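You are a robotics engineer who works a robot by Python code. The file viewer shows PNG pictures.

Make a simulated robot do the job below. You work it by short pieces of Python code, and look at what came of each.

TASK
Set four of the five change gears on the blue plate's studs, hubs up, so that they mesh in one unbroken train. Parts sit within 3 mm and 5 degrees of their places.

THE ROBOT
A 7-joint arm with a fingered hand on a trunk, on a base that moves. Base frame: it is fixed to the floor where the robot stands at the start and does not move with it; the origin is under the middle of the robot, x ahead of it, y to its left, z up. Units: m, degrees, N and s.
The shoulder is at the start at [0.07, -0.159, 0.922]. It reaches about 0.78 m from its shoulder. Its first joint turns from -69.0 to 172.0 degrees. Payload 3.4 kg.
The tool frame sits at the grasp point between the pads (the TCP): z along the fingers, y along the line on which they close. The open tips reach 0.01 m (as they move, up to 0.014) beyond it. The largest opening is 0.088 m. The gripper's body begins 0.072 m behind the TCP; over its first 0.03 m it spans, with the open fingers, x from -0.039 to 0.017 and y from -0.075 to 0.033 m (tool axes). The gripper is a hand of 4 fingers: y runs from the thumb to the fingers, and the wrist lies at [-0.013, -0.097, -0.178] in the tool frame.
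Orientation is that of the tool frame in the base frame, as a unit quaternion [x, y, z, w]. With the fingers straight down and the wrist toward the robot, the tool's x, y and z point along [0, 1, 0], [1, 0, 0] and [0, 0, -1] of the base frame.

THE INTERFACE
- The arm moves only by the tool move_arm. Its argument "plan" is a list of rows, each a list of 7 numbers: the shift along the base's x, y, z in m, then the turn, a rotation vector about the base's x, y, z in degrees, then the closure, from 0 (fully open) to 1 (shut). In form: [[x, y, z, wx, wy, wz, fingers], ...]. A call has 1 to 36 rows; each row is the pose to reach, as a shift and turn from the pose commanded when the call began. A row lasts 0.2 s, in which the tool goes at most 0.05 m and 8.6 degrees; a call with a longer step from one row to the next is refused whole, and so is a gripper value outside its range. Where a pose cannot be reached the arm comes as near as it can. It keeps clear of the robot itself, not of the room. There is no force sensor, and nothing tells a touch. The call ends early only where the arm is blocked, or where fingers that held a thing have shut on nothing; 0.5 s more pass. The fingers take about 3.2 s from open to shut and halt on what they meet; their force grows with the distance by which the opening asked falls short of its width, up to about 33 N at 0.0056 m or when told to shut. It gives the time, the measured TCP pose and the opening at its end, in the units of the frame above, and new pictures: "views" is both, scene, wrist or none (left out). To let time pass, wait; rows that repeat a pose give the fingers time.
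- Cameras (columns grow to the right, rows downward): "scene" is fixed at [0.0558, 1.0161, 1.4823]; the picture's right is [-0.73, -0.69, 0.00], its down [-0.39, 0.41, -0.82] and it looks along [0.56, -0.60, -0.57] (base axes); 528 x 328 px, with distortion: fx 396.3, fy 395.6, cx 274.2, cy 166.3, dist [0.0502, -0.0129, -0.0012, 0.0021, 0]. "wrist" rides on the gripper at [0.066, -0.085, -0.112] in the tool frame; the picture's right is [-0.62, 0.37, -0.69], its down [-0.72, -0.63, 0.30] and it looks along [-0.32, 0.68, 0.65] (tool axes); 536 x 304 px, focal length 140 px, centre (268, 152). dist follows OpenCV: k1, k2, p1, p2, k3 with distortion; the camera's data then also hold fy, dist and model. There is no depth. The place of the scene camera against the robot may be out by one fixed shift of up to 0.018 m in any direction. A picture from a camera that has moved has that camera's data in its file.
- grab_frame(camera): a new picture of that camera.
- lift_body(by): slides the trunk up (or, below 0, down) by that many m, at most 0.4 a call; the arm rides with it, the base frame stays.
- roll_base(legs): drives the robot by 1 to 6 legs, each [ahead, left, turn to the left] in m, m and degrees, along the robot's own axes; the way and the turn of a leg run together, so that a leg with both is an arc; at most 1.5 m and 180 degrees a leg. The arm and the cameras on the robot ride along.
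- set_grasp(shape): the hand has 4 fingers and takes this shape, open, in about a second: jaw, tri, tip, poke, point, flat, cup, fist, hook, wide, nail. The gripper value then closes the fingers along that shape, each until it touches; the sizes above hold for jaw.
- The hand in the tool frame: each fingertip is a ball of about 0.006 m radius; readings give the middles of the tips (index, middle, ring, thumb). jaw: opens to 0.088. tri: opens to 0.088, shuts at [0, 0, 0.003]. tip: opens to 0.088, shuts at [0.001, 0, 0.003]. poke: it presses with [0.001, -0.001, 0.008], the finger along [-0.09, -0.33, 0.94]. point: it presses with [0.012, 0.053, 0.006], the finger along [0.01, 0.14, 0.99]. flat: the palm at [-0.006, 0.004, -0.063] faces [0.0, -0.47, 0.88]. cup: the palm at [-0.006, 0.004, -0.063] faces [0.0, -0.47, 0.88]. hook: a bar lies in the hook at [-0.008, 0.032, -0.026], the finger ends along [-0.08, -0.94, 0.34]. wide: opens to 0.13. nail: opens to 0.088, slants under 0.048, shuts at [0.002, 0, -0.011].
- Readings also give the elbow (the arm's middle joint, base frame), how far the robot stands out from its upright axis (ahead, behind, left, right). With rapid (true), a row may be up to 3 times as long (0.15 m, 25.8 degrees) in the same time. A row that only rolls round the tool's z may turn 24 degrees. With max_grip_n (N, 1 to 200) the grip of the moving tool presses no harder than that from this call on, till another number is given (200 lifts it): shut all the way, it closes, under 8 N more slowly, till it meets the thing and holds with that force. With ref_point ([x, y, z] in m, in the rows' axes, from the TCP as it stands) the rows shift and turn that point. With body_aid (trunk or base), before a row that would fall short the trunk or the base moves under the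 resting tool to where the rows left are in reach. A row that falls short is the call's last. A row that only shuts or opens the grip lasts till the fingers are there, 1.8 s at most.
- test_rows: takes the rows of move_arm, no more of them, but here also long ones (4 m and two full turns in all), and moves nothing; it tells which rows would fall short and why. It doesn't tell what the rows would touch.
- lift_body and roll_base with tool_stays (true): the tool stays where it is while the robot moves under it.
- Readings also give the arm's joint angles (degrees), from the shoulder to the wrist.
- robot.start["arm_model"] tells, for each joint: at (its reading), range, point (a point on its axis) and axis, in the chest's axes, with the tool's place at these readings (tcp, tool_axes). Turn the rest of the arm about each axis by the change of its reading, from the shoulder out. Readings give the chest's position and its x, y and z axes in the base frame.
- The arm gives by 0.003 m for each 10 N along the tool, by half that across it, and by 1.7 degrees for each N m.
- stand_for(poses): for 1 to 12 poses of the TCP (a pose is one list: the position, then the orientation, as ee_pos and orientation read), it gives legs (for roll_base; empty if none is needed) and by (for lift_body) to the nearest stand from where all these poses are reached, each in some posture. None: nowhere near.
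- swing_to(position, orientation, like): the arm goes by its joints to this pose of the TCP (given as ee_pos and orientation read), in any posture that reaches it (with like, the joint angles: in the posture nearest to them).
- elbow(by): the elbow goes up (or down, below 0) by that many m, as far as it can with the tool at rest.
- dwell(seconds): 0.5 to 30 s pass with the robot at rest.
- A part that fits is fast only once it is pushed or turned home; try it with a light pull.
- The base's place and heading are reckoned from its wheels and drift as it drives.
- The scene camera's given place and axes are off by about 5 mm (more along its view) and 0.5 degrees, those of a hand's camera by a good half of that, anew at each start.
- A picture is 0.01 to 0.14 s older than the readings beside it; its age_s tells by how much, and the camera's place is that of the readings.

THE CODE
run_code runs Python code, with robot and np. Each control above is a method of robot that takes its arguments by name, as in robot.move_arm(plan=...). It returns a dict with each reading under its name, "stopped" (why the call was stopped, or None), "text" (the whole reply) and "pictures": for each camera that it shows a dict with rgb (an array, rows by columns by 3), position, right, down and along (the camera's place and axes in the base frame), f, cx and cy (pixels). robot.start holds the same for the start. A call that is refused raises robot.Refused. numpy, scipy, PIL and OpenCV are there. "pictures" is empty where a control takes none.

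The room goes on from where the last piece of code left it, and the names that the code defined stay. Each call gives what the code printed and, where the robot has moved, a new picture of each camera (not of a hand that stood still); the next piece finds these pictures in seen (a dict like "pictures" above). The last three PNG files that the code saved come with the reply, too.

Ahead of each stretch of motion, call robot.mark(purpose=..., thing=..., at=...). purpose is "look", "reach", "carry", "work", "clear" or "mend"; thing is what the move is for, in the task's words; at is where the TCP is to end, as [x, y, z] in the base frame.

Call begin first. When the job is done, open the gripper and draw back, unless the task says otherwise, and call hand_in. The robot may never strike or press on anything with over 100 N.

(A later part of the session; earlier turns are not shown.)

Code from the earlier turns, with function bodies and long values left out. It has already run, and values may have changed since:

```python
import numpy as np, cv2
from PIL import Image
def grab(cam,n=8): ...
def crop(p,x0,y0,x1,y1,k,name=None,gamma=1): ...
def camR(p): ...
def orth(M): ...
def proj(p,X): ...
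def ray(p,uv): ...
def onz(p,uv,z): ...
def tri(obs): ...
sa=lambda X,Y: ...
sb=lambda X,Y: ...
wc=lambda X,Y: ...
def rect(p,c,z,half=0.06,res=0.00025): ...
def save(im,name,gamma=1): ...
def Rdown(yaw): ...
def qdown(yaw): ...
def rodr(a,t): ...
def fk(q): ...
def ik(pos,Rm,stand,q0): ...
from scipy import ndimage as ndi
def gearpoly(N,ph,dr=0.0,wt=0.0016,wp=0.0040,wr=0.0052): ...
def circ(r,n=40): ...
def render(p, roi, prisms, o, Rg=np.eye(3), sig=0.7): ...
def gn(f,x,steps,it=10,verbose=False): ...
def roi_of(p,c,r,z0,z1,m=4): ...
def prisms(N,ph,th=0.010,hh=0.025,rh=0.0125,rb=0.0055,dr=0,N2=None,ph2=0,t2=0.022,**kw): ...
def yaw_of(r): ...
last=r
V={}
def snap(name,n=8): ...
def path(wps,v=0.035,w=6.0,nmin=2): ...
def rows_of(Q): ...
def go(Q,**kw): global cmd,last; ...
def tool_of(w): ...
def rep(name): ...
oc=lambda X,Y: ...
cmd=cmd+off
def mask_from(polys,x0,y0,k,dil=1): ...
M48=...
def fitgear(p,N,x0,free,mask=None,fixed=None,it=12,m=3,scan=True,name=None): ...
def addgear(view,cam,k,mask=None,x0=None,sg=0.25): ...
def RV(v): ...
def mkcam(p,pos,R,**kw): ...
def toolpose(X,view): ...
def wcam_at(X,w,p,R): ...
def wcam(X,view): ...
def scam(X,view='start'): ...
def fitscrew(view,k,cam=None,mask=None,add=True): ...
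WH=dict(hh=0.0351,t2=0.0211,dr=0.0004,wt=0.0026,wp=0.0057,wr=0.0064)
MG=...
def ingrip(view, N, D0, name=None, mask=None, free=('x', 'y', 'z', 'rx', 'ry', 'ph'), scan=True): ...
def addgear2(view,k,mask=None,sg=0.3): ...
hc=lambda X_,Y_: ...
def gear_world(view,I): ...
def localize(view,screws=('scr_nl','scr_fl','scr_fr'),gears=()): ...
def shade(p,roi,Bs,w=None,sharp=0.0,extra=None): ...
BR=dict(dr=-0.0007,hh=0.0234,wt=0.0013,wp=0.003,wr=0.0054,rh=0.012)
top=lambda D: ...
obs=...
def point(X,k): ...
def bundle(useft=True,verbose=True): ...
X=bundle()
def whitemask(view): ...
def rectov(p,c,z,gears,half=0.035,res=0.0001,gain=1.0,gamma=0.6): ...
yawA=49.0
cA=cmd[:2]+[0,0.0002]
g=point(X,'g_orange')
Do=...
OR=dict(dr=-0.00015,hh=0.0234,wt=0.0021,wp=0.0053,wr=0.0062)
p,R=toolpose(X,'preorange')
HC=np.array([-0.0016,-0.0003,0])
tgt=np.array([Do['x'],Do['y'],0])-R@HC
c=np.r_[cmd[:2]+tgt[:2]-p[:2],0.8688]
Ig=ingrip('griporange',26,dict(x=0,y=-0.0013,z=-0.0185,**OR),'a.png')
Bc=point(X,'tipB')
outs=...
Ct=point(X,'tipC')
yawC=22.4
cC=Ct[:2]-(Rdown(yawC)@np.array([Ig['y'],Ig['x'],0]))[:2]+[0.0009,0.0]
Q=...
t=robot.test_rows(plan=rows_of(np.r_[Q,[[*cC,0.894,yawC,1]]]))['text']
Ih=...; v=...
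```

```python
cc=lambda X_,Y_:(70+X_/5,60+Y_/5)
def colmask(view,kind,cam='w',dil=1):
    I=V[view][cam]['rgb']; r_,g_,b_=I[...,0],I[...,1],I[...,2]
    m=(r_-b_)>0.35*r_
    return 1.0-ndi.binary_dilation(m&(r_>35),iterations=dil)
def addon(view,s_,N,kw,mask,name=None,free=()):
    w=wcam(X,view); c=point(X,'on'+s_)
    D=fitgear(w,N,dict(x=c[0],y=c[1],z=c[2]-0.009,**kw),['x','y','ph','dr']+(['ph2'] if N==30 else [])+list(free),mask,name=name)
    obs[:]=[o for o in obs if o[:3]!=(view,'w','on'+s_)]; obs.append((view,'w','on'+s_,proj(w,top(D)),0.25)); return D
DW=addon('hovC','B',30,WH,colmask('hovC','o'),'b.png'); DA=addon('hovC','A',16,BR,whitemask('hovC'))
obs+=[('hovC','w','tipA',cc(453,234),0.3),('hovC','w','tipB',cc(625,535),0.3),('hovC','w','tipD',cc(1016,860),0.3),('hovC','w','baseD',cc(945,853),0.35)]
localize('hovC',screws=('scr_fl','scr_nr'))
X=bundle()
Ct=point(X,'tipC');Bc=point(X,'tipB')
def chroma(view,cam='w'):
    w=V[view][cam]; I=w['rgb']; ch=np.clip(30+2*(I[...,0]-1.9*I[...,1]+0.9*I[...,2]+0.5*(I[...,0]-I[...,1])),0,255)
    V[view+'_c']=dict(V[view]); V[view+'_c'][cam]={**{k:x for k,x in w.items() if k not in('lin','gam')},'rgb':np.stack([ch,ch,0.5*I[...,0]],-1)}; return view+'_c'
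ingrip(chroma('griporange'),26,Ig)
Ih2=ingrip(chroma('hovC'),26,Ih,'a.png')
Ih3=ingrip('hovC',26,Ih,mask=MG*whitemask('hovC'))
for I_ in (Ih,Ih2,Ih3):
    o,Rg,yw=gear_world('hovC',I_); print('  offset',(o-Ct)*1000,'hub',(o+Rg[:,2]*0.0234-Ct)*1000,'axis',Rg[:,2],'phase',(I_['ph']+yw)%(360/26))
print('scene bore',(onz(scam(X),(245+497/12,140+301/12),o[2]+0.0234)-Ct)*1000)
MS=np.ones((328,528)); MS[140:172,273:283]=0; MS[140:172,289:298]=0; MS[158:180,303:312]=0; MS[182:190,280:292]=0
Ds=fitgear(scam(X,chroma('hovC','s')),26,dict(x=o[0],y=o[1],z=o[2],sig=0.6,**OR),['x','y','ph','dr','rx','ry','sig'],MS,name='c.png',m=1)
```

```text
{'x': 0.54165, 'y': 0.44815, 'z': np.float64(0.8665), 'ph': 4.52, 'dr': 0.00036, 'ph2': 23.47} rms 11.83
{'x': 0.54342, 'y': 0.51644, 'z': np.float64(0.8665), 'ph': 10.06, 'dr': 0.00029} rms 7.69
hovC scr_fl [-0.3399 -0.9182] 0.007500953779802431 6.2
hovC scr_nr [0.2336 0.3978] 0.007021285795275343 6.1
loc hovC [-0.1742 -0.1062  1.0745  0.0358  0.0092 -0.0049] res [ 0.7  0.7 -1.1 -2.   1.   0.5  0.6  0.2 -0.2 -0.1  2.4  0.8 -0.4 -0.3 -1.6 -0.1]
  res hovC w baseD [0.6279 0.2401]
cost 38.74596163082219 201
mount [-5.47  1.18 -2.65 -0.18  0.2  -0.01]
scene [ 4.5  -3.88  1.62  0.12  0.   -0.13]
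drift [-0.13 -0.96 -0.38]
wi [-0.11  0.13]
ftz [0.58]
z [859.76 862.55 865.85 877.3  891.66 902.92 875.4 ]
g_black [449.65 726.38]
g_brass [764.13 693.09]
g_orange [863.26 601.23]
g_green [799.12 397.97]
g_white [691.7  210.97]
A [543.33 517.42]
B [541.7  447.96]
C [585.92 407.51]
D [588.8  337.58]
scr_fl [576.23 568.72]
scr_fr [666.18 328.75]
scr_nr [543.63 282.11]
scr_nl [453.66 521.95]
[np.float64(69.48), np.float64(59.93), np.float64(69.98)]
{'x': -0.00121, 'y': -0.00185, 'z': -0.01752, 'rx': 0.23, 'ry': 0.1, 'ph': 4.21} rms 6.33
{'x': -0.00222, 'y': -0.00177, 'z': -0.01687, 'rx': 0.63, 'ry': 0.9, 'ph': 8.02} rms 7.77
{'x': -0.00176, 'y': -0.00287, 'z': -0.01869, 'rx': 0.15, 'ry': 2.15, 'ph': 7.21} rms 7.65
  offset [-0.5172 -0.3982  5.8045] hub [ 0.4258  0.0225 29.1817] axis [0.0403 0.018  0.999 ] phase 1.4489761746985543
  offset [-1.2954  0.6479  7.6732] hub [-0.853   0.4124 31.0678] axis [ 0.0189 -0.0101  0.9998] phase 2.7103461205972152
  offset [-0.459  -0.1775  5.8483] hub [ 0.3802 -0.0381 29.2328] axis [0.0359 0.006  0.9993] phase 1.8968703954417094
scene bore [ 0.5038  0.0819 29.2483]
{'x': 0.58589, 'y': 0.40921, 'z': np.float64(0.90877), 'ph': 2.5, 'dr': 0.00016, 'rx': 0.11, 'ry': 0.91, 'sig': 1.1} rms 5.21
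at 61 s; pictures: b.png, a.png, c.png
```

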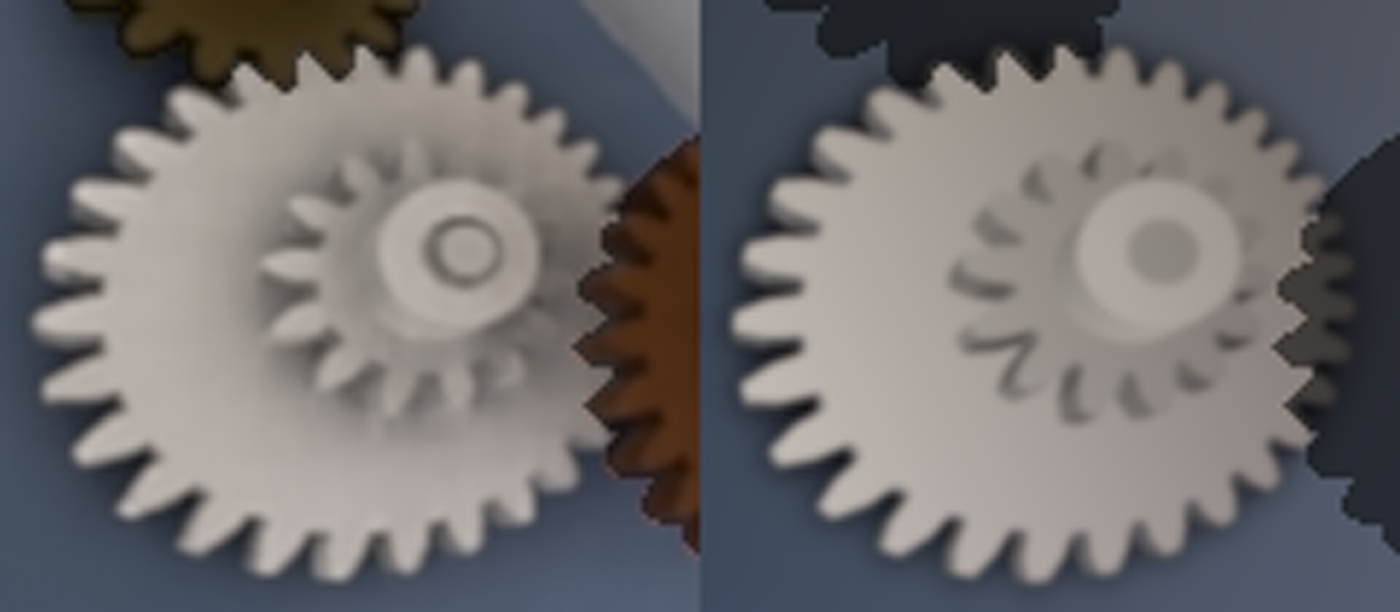

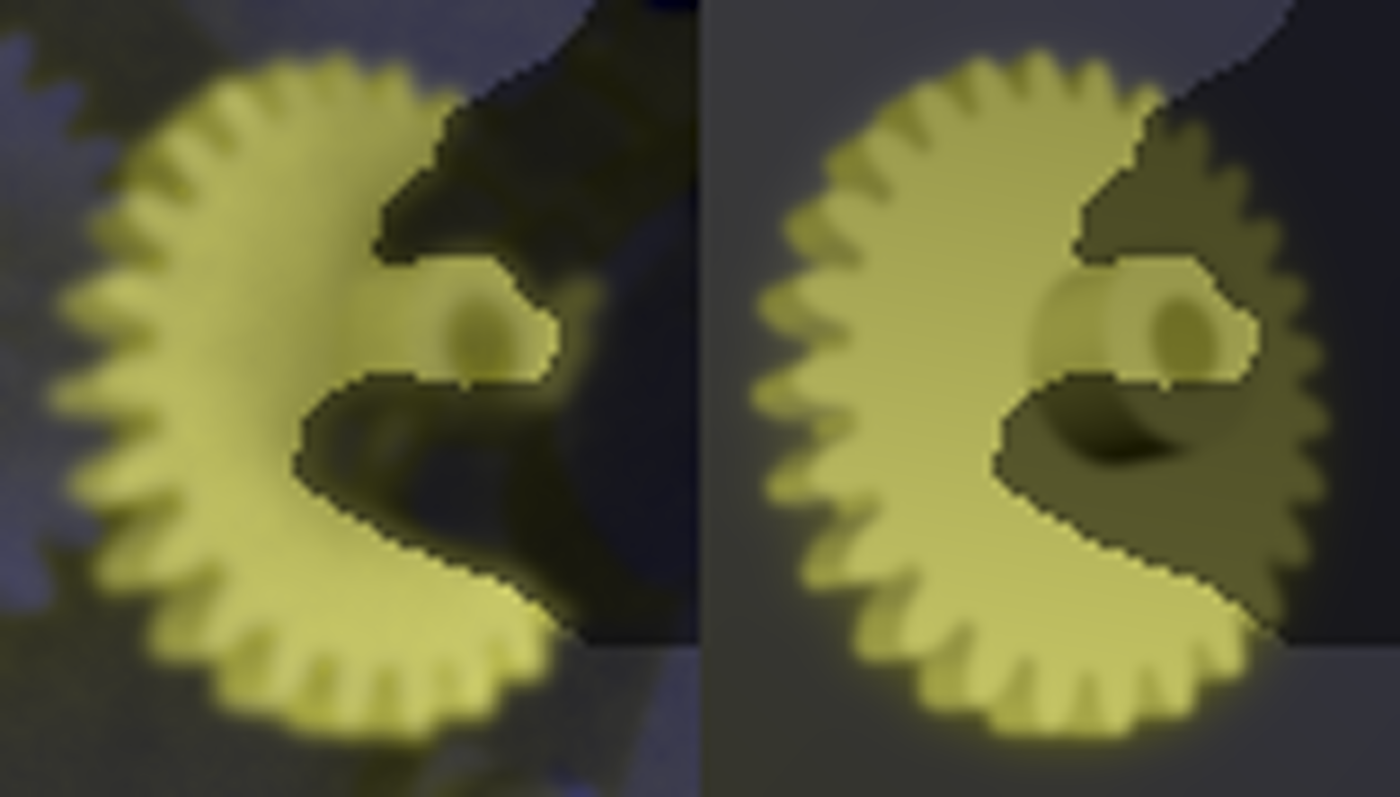

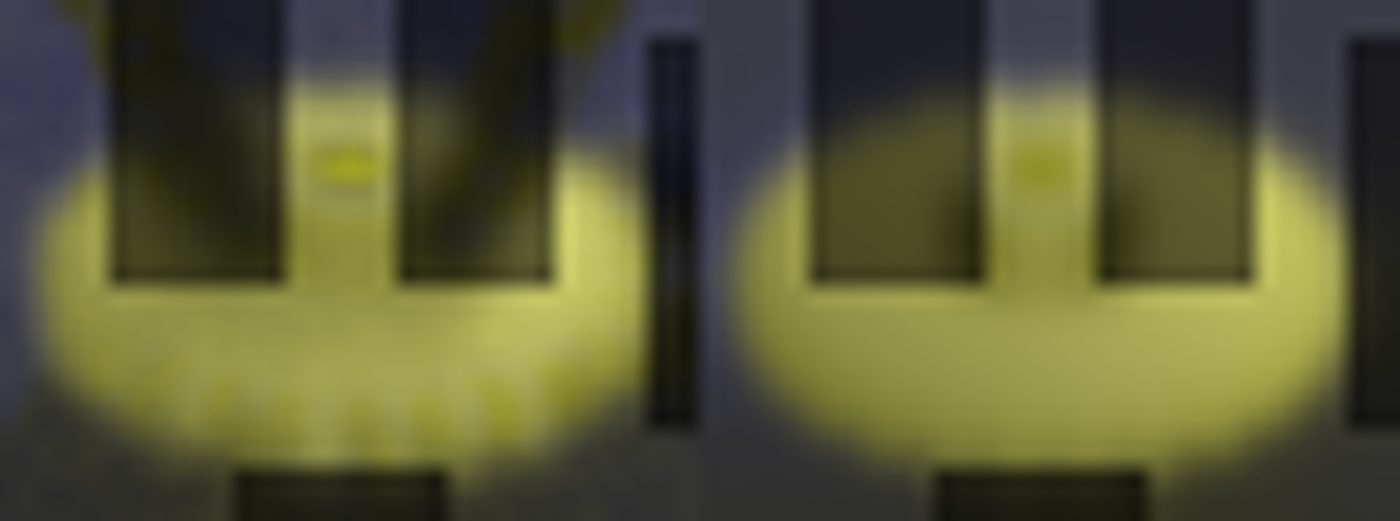

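```python
hv=np.array([-0.0028,-0.0013,0]); y2=18.9
cC=cmd[:2]+(Rdown(yawC)@hv-Rdown(y2)@hv)[:2]+[0.0001,-0.0001]; yawC=y2
go(path([[*cC,0.923,yawC,1],[*cC,0.9097,yawC,1]],v=0.005,w=2.5)); v=snap('inC',12); rep('inC')
DW=addon('inC','B',30,WH,colmask('inC','o')); localize('inC',screws=('scr_fl',))
for I1 in (ingrip('inC',26,Ih3),ingrip('inC',26,Ih3,mask=MG*whitemask('inC'))):
    o,Rg,yw=gear_world('inC',I1); print('  offset',(o-Ct)*1000,'hub',(o+Rg[:,2]*0.0234-Ct)*1000,'axis',Rg[:,2],'phase',(I1['ph']+yw)%(360/26))
crop(v['s'],245,140,325,220,12,'c.png',0.8)
w=wcam(X,'inC')
Image.fromarray(np.hstack([rectov(w,Ct,o[2]+0.009,[(Ct[0],Ct[1],26,12.3,(0,255,255))],half=0.048,res=0.00013,gamma=0.8),rectov(w,Bc,0.8875,[(Bc[0],Bc[1],14,22.95,(255,0,0)),(Ct[0],Ct[1],26,12.3,(0,255,255))],half=0.048,res=0.00013,gamma=1)])).save('a.png')
```

```text
stopped None t 62.3 cmd [ 0.5866  0.4101  0.9097 18.9     1.    ] ee [0.5852, 0.41, 0.9102] yaw 18.96 [0.581, 0.814, 0.0, 0.001] w 0.0155 
 tips [[0.0068, 0.011, 0.0033], [-0.0068, 0.0146, 0.003], [-0.021, -0.0032, -0.0551], [0.0005, -0.0155, 0.002]] q [130.3, 120.3, 40.9, 130.5, 48.9, 60.2, -148.8] chest [0.0953, 0.5432, 1.1808]
inC cmd [ 0.5866  0.4101  0.9097 18.9     1.    ] camtcp-cmd [-1.1789  0.1404  1.0017] ee-cmd [-1.3707 -0.1241  0.5   ] rot [-0.001  -0.3935  0.0815]
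{'x': 0.54134, 'y': 0.44817, 'z': np.float64(0.8664), 'ph': 4.55, 'dr': 0.0007, 'ph2': 23.49} rms 12.59
inC scr_fl [-0.0129  0.3079] 0.0077048456694527746 6.3
loc inC [ 0.2499 -0.1742 -0.0273 -0.0074  0.002   0.0135] res [ 0.5 -0.2 -0.5  0.2]
{'x': -0.00241, 'y': -0.00229, 'z': -0.0181, 'rx': -0.61, 'ry': 2.17, 'ph': 5.05} rms 15.77
{'x': -0.00186, 'y': -0.00249, 'z': -0.01782, 'rx': -1.13, 'ry': 0.33, 'ph': 5.31} rms 7.54
  offset [ -1.6801  -0.3678 -10.3586] hub [-1.0839  0.1609 13.0278] axis [0.0255 0.0226 0.9994] phase 10.20302901149093
  offset [ -1.0975  -0.3832 -10.0703] hub [-1.2789  0.1004 13.324 ] axis [-0.0078  0.0207  0.9998] phase 10.463794477761834
at 62 s; pictures: scene, wrist, c.png, a.png
```

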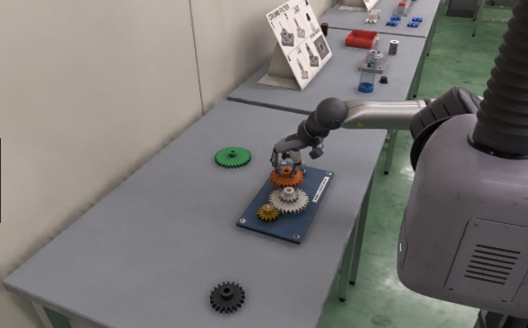

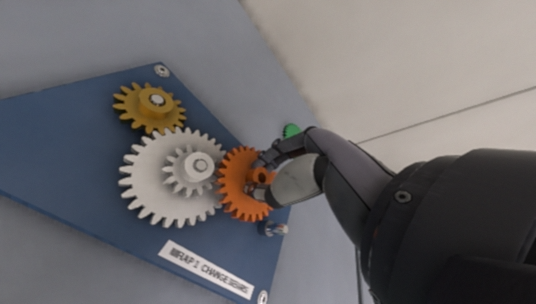

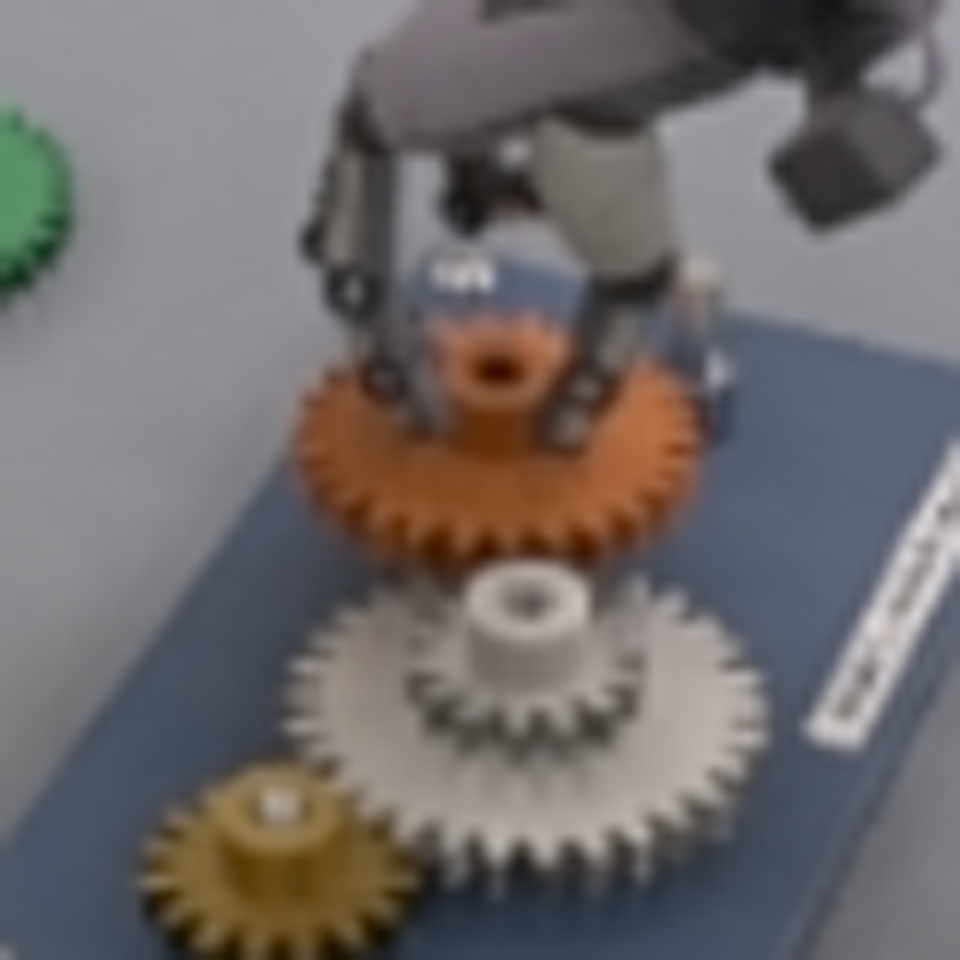

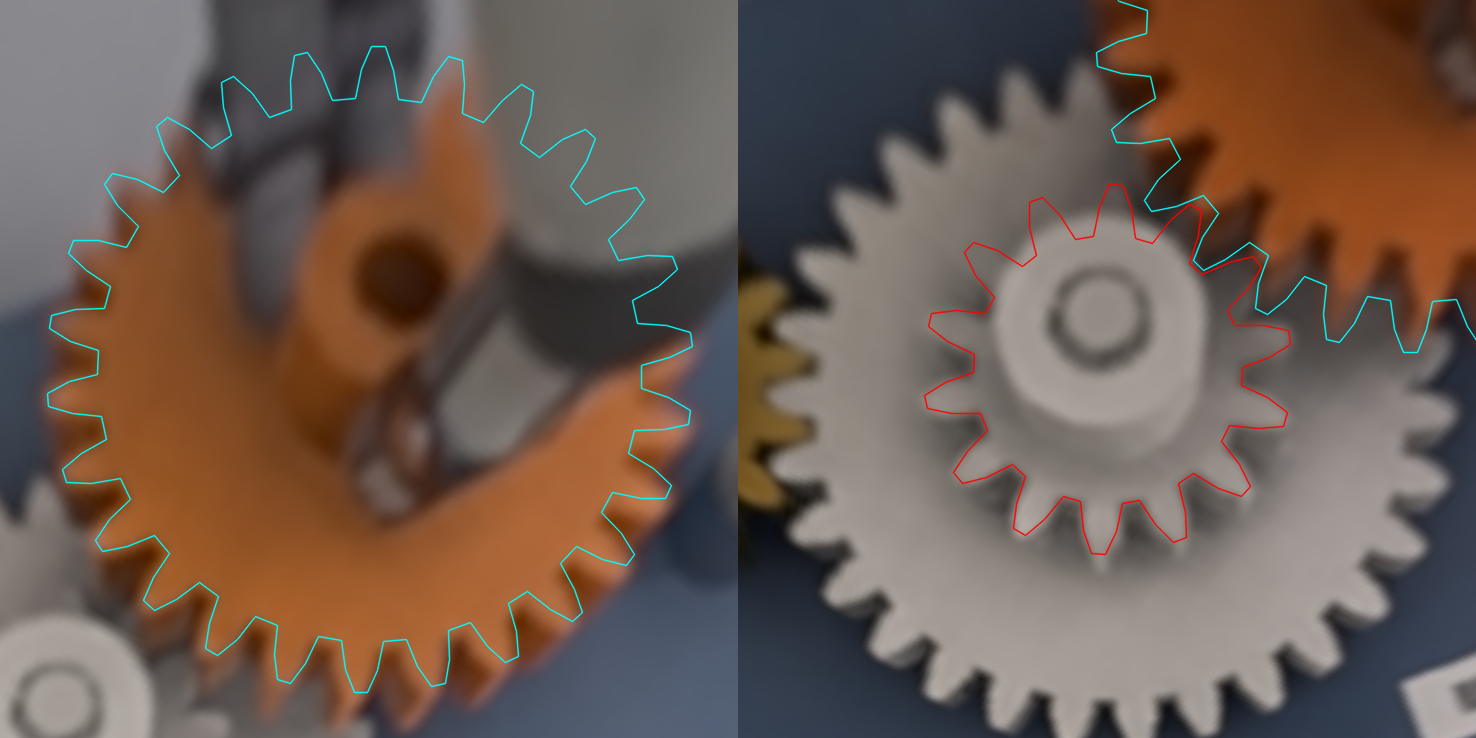

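```python
yawC=20.0; cC=cmd[:2]+[0.0003,0.0]
go(path([[*cC,0.9085,yawC,1],[*cC,0.9015,yawC,1]],v=0.003,w=1.5)); v=snap('inC2',12); rep('inC2')
def chkC(vw,I0):
    DW=addon(vw,'B',30,WH,colmask(vw,'o')); localize(vw,screws=('scr_fl',))
    for I1 in (ingrip(vw,26,I0),ingrip(vw,26,I0,mask=MG*whitemask(vw))):
        o,Rg,yw=gear_world(vw,I1); print('  z',o[2],'offset',(o-Ct)*1000,'hub',(o+Rg[:,2]*0.0234-Ct)*1000,'axis',Rg[:,2],'phase',(I1['ph']+yw)%(360/26))
    print('tcp',toolpose(X,vw)[0])
    crop(V[vw]['s'],245,140,325,220,12,'c.png',0.8); crop(V[vw]['w'],160,125,300,240,9,'b.png',0.7)
    return I1
I2=chkC('inC2',I1)
```

```text
stopped None t 63.6 cmd [ 0.5869  0.4101  0.9015 20.      1.    ] ee [0.5864, 0.411, 0.9023] yaw 19.79 [0.575, 0.818, -0.002, 0.001] w 0.0155 
 tips [[0.0068, 0.011, 0.0033], [-0.0068, 0.0146, 0.003], [-0.021, -0.0032, -0.0551], [0.0005, -0.0155, 0.002]] q [130.0, 119.6, 39.6, 129.5, 48.8, 58.6, -149.4] chest [0.0952, 0.5431, 1.1808]
inC2 cmd [ 0.5869  0.4101  0.9015 20.      1.    ] camtcp-cmd [-0.9276  0.3742  0.5296] ee-cmd [-0.4707  0.8759  0.8   ] rot [-0.1902  0.0464 -0.1733]
{'x': 0.54159, 'y': 0.44834, 'z': np.float64(0.8664), 'ph': 4.52, 'dr': 0.00063, 'ph2': 23.2} rms 12.25
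inC2 scr_fl [0.2288 0.2154] 0.007510690182331411 6.3
loc inC2 [-0.0459 -0.2811  0.133  -0.0035  0.004   0.0228] res [ 0.7  0.1 -0.7  0. ]
{'x': -0.00202, 'y': -0.00243, 'z': -0.01821, 'rx': -0.11, 'ry': 1.89, 'ph': 4.76} rms 16.56
{'x': -0.00188, 'y': -0.00255, 'z': -0.01795, 'rx': -0.97, 'ry': 0.84, 'ph': 4.8} rms 7.1
  z 0.8839601650848911 offset [ -1.1118  -0.3285 -18.9603] hub [-0.3816  0.0556  4.4251] axis [0.0312 0.0164 0.9994] phase 10.766174277364712
  z 0.8842207756213614 offset [ -0.9362  -0.3822 -18.6997] hub [-0.7261  0.188   4.6924] axis [0.009  0.0244 0.9997] phase 10.805969786961704
tcp [0.5859 0.4102 0.9022]
at 64 s; pictures: scene, wrist, c.png, b.png
```

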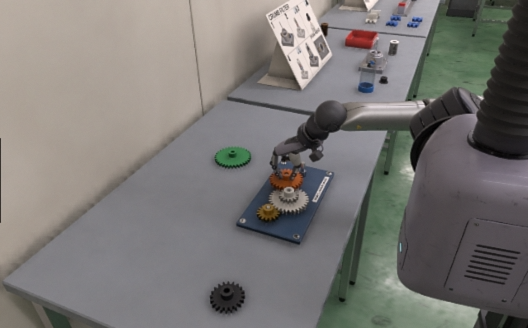

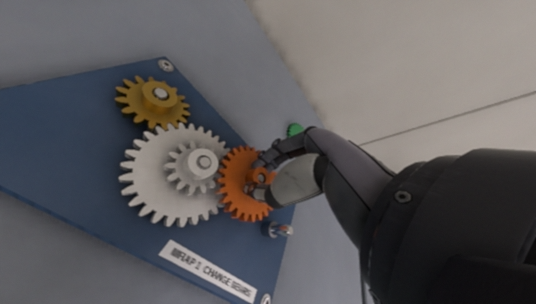

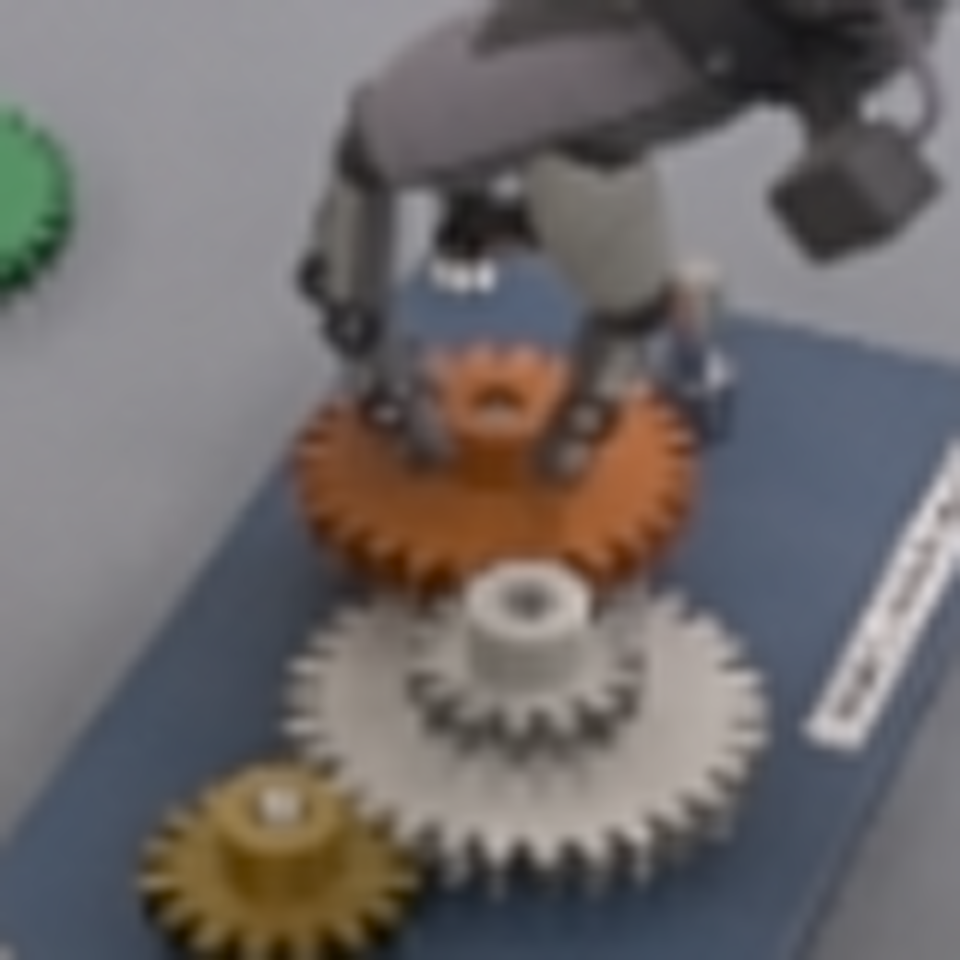

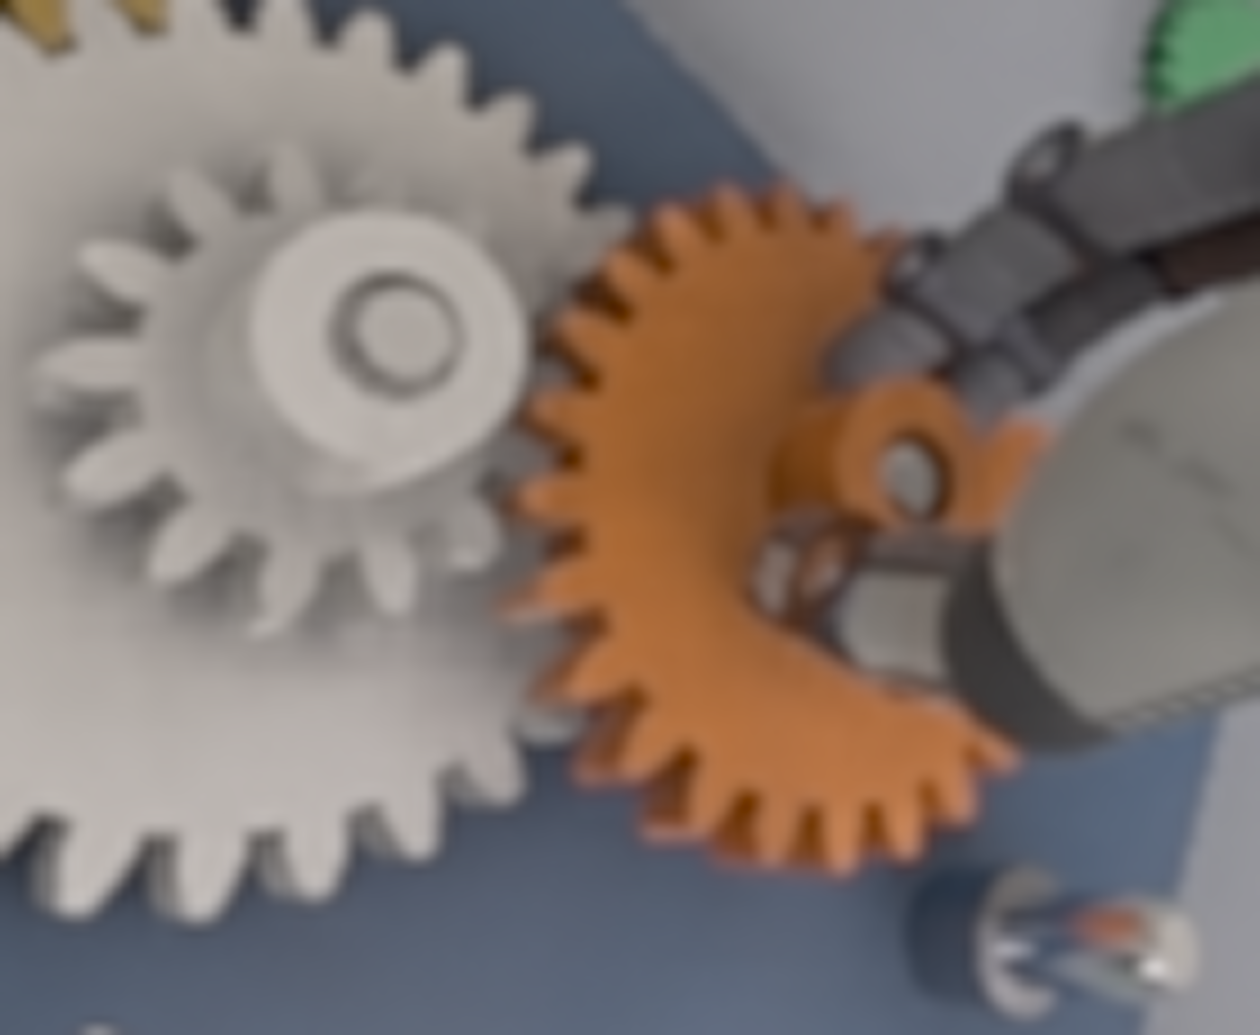

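```python
go(path([[*cC,0.8945,yawC,1]],v=0.003)); v=snap('seatC',12); rep('seatC')
I3=chkC('seatC',I2)
```

```text
stopped None t 64.7 cmd [ 0.5869  0.4101  0.8945 20.      1.    ] ee [0.5852, 0.41, 0.898] yaw 19.79 [0.575, 0.818, -0.002, 0.001] w 0.0156 
 tips [[0.0068, 0.011, 0.0033], [-0.0068, 0.0146, 0.003], [-0.021, -0.0032, -0.0551], [0.0005, -0.0155, 0.002]] q [130.0, 119.5, 38.6, 129.0, 48.1, 57.6, -149.0] chest [0.0947, 0.5441, 1.1819]
seatC cmd [ 0.5869  0.4101  0.8945 20.      1.    ] camtcp-cmd [-1.1007 -0.0488  3.2525] ee-cmd [-1.6707 -0.1241  3.5   ] rot [-0.1223 -0.0451 -0.0925]
{'x': 0.5416, 'y': 0.4478, 'z': np.float64(0.8664), 'ph': 4.58, 'dr': 0.00077, 'ph2': 23.66} rms 12.85
seatC scr_fl [0.2028 0.0753] 0.007604671770214905 6.2
loc seatC [ 0.0714  0.1546 -0.1271 -0.0075  0.0024  0.0104] res [ 0.3 -0.3 -0.4  0.2]
{'x': -0.00172, 'y': -0.00262, 'z': -0.01787, 'rx': -0.0, 'ry': 1.72, 'ph': 4.35} rms 18.81
{'x': -0.00178, 'y': -0.0025, 'z': -0.01762, 'rx': -0.95, 'ry': 0.26, 'ph': 5.0} rms 7.16
  z 0.8797610332636554 offset [ -0.7831  -0.3692 -23.1594] hub [-0.142  -0.0759  0.2299] axis [0.0274 0.0125 0.9995] phase 10.422979090013847
  z 0.8800131129744202 offset [ -0.8821  -0.2696 -22.9074] hub [-0.9335  0.1853  0.4882] axis [-0.0022  0.0194  0.9998] phase 11.075037125061694
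tcp [0.5858 0.4102 0.8976]
at 65 s; pictures: scene, wrist, c.png, b.png
```

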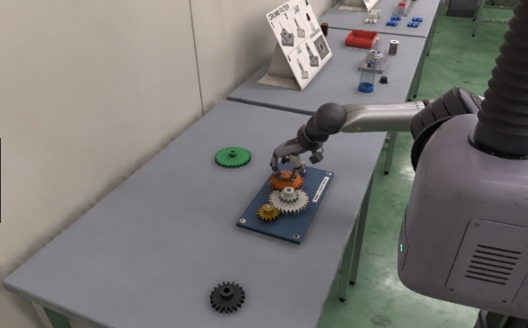

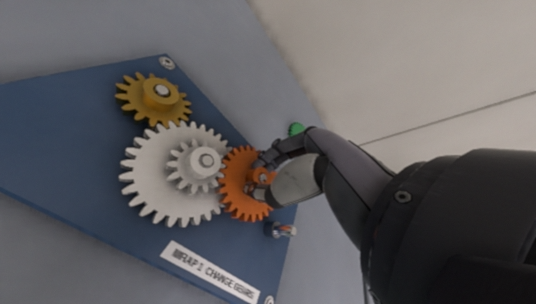

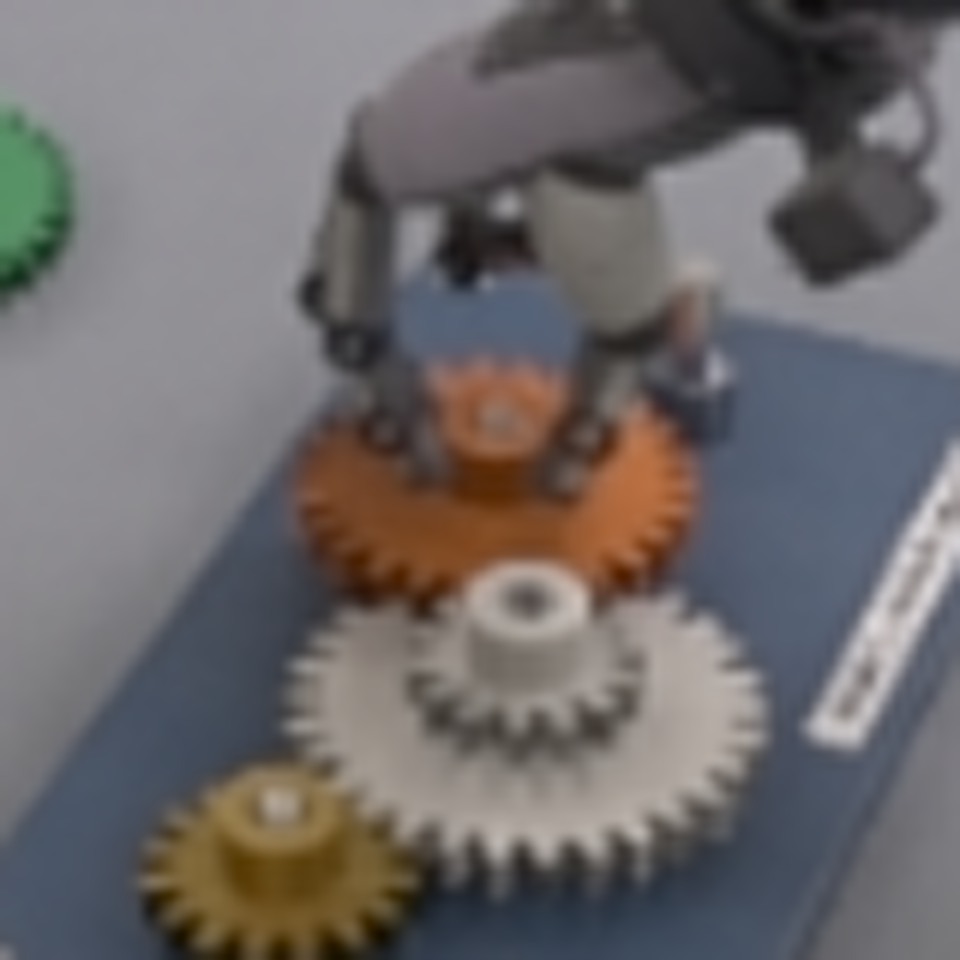

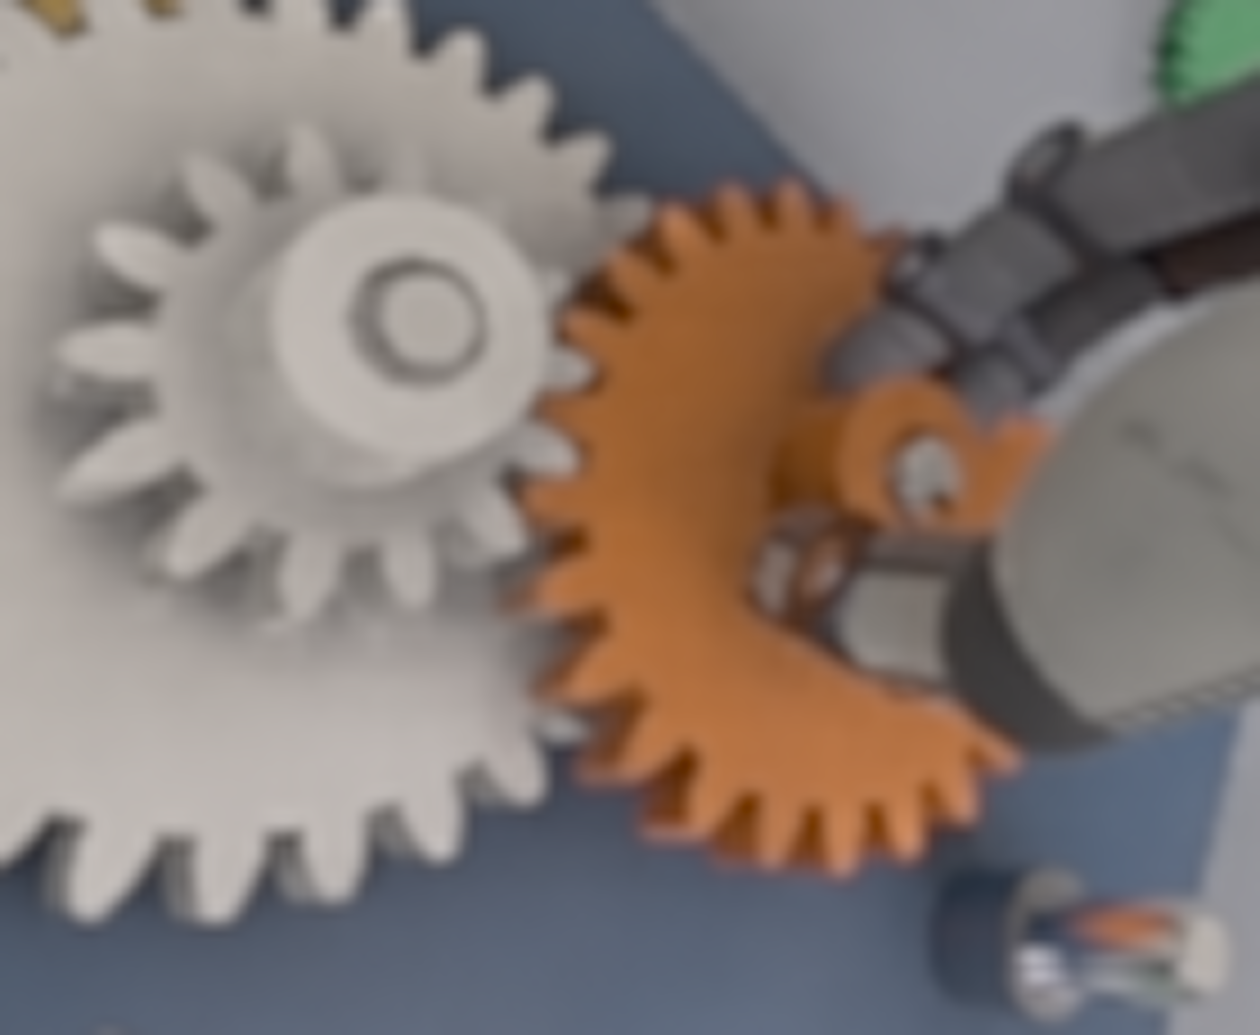

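```python
robot.mark(purpose='clear',thing='orange change gear',at=[float(cC[0]),float(cC[1]),0.925])
go(np.array([[*cC,0.8972,yawC,0.75],[*cC,0.8972,yawC,0.48]]))
v=snap('relC'); rep('relC')
crop(v['w'],160,125,300,240,9,'b.png',0.7)
assert last['width']>0.04
g=point(X,'g_black')
Q=path([[cC[0],cC[1]+0.001,0.923,yawC,0.48],[0.575,0.47,0.942,29,0.48],[0.478,0.685,0.922,46,0.48],[g[0],g[1],0.892,48,0.48]],v=0.03)
t=robot.test_rows(plan=rows_of(np.r_[Q,[[g[0],g[1],0.868,48,0.48]]]))['text']; print(len(Q),t)
if t.startswith('every'):
    robot.mark(purpose='reach',thing='black change gear',at=[float(g[0]),float(g[1]),0.869])
    go(Q); v=snap('preblack',12); rep('preblack')
    Dk=fitgear(wcam(X,'preblack'),20,dict(x=g[0],y=g[1],z=g[2]-0.009),['x','y','ph','dr','hh','wt','wp','wr'],M48,name='a.png')
    crop(v['s'],245,150,325,230,12,'c.png',0.8)
```

```text
stopped None t 66.7 cmd [ 0.5869  0.4101  0.8972 20.      0.48  ] ee [0.5872, 0.4083, 0.8976] yaw 19.79 [0.575, 0.818, -0.002, 0.001] w 0.0455 
 tips [[0.0071, 0.0298, 0.0025], [-0.0069, 0.0292, 0.0029], [-0.0207, -0.0055, -0.0461], [-0.0002, -0.0292, 0.0034]] q [129.8, 119.5, 39.0, 129.0, 48.4, 57.7, -149.2] chest [0.0944, 0.5431, 1.182]
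relC cmd [ 0.5869  0.4101  0.8972 20.      0.48  ] camtcp-cmd [-1.9398  0.561   0.6406] ee-cmd [ 0.3293 -1.8241  0.4   ] rot [-0.1953  0.1542 -0.1751]
17 every row is in reach
fingertips at the last pose, as now bent (base frame): [[0.463, 0.752, 0.866], [0.474, 0.743, 0.866], [0.461, 0.707, 0.915], [0.43, 0.704, 0.866]]
stopped None t 70.7 cmd [ 0.4497  0.7264  0.892  48.      0.48  ] ee [0.4491, 0.7269, 0.8924] yaw 47.69 [0.361, 0.933, 0.0, -0.002] w 0.0455 
 tips [[0.0071, 0.0298, 0.0025], [-0.0069, 0.0292, 0.0029], [-0.0207, -0.0055, -0.0461], [-0.0002, -0.0292, 0.0034]] q [106.0, 33.1, 49.4, 131.0, 34.7, 56.5, -78.7] chest [0.0957, 0.5442, 1.1816]
preblack cmd [ 0.4497  0.7264  0.892  48.      0.48  ] camtcp-cmd [ 0.2563  1.6579 -0.0916] ee-cmd [-0.5503  0.5192  0.4   ] rot [ 0.0481  0.1658 -0.4339]
{'x': 0.4506, 'y': 0.72554, 'z': np.float64(0.85076), 'ph': 8.05, 'dr': -0.00075, 'hh': 0.02365, 'wt': 0.00135, 'wp': 0.0033, 'wr': 0.00428} rms 3.07
at 71 s; pictures: scene, wrist, b.png, a.png, c.png
```

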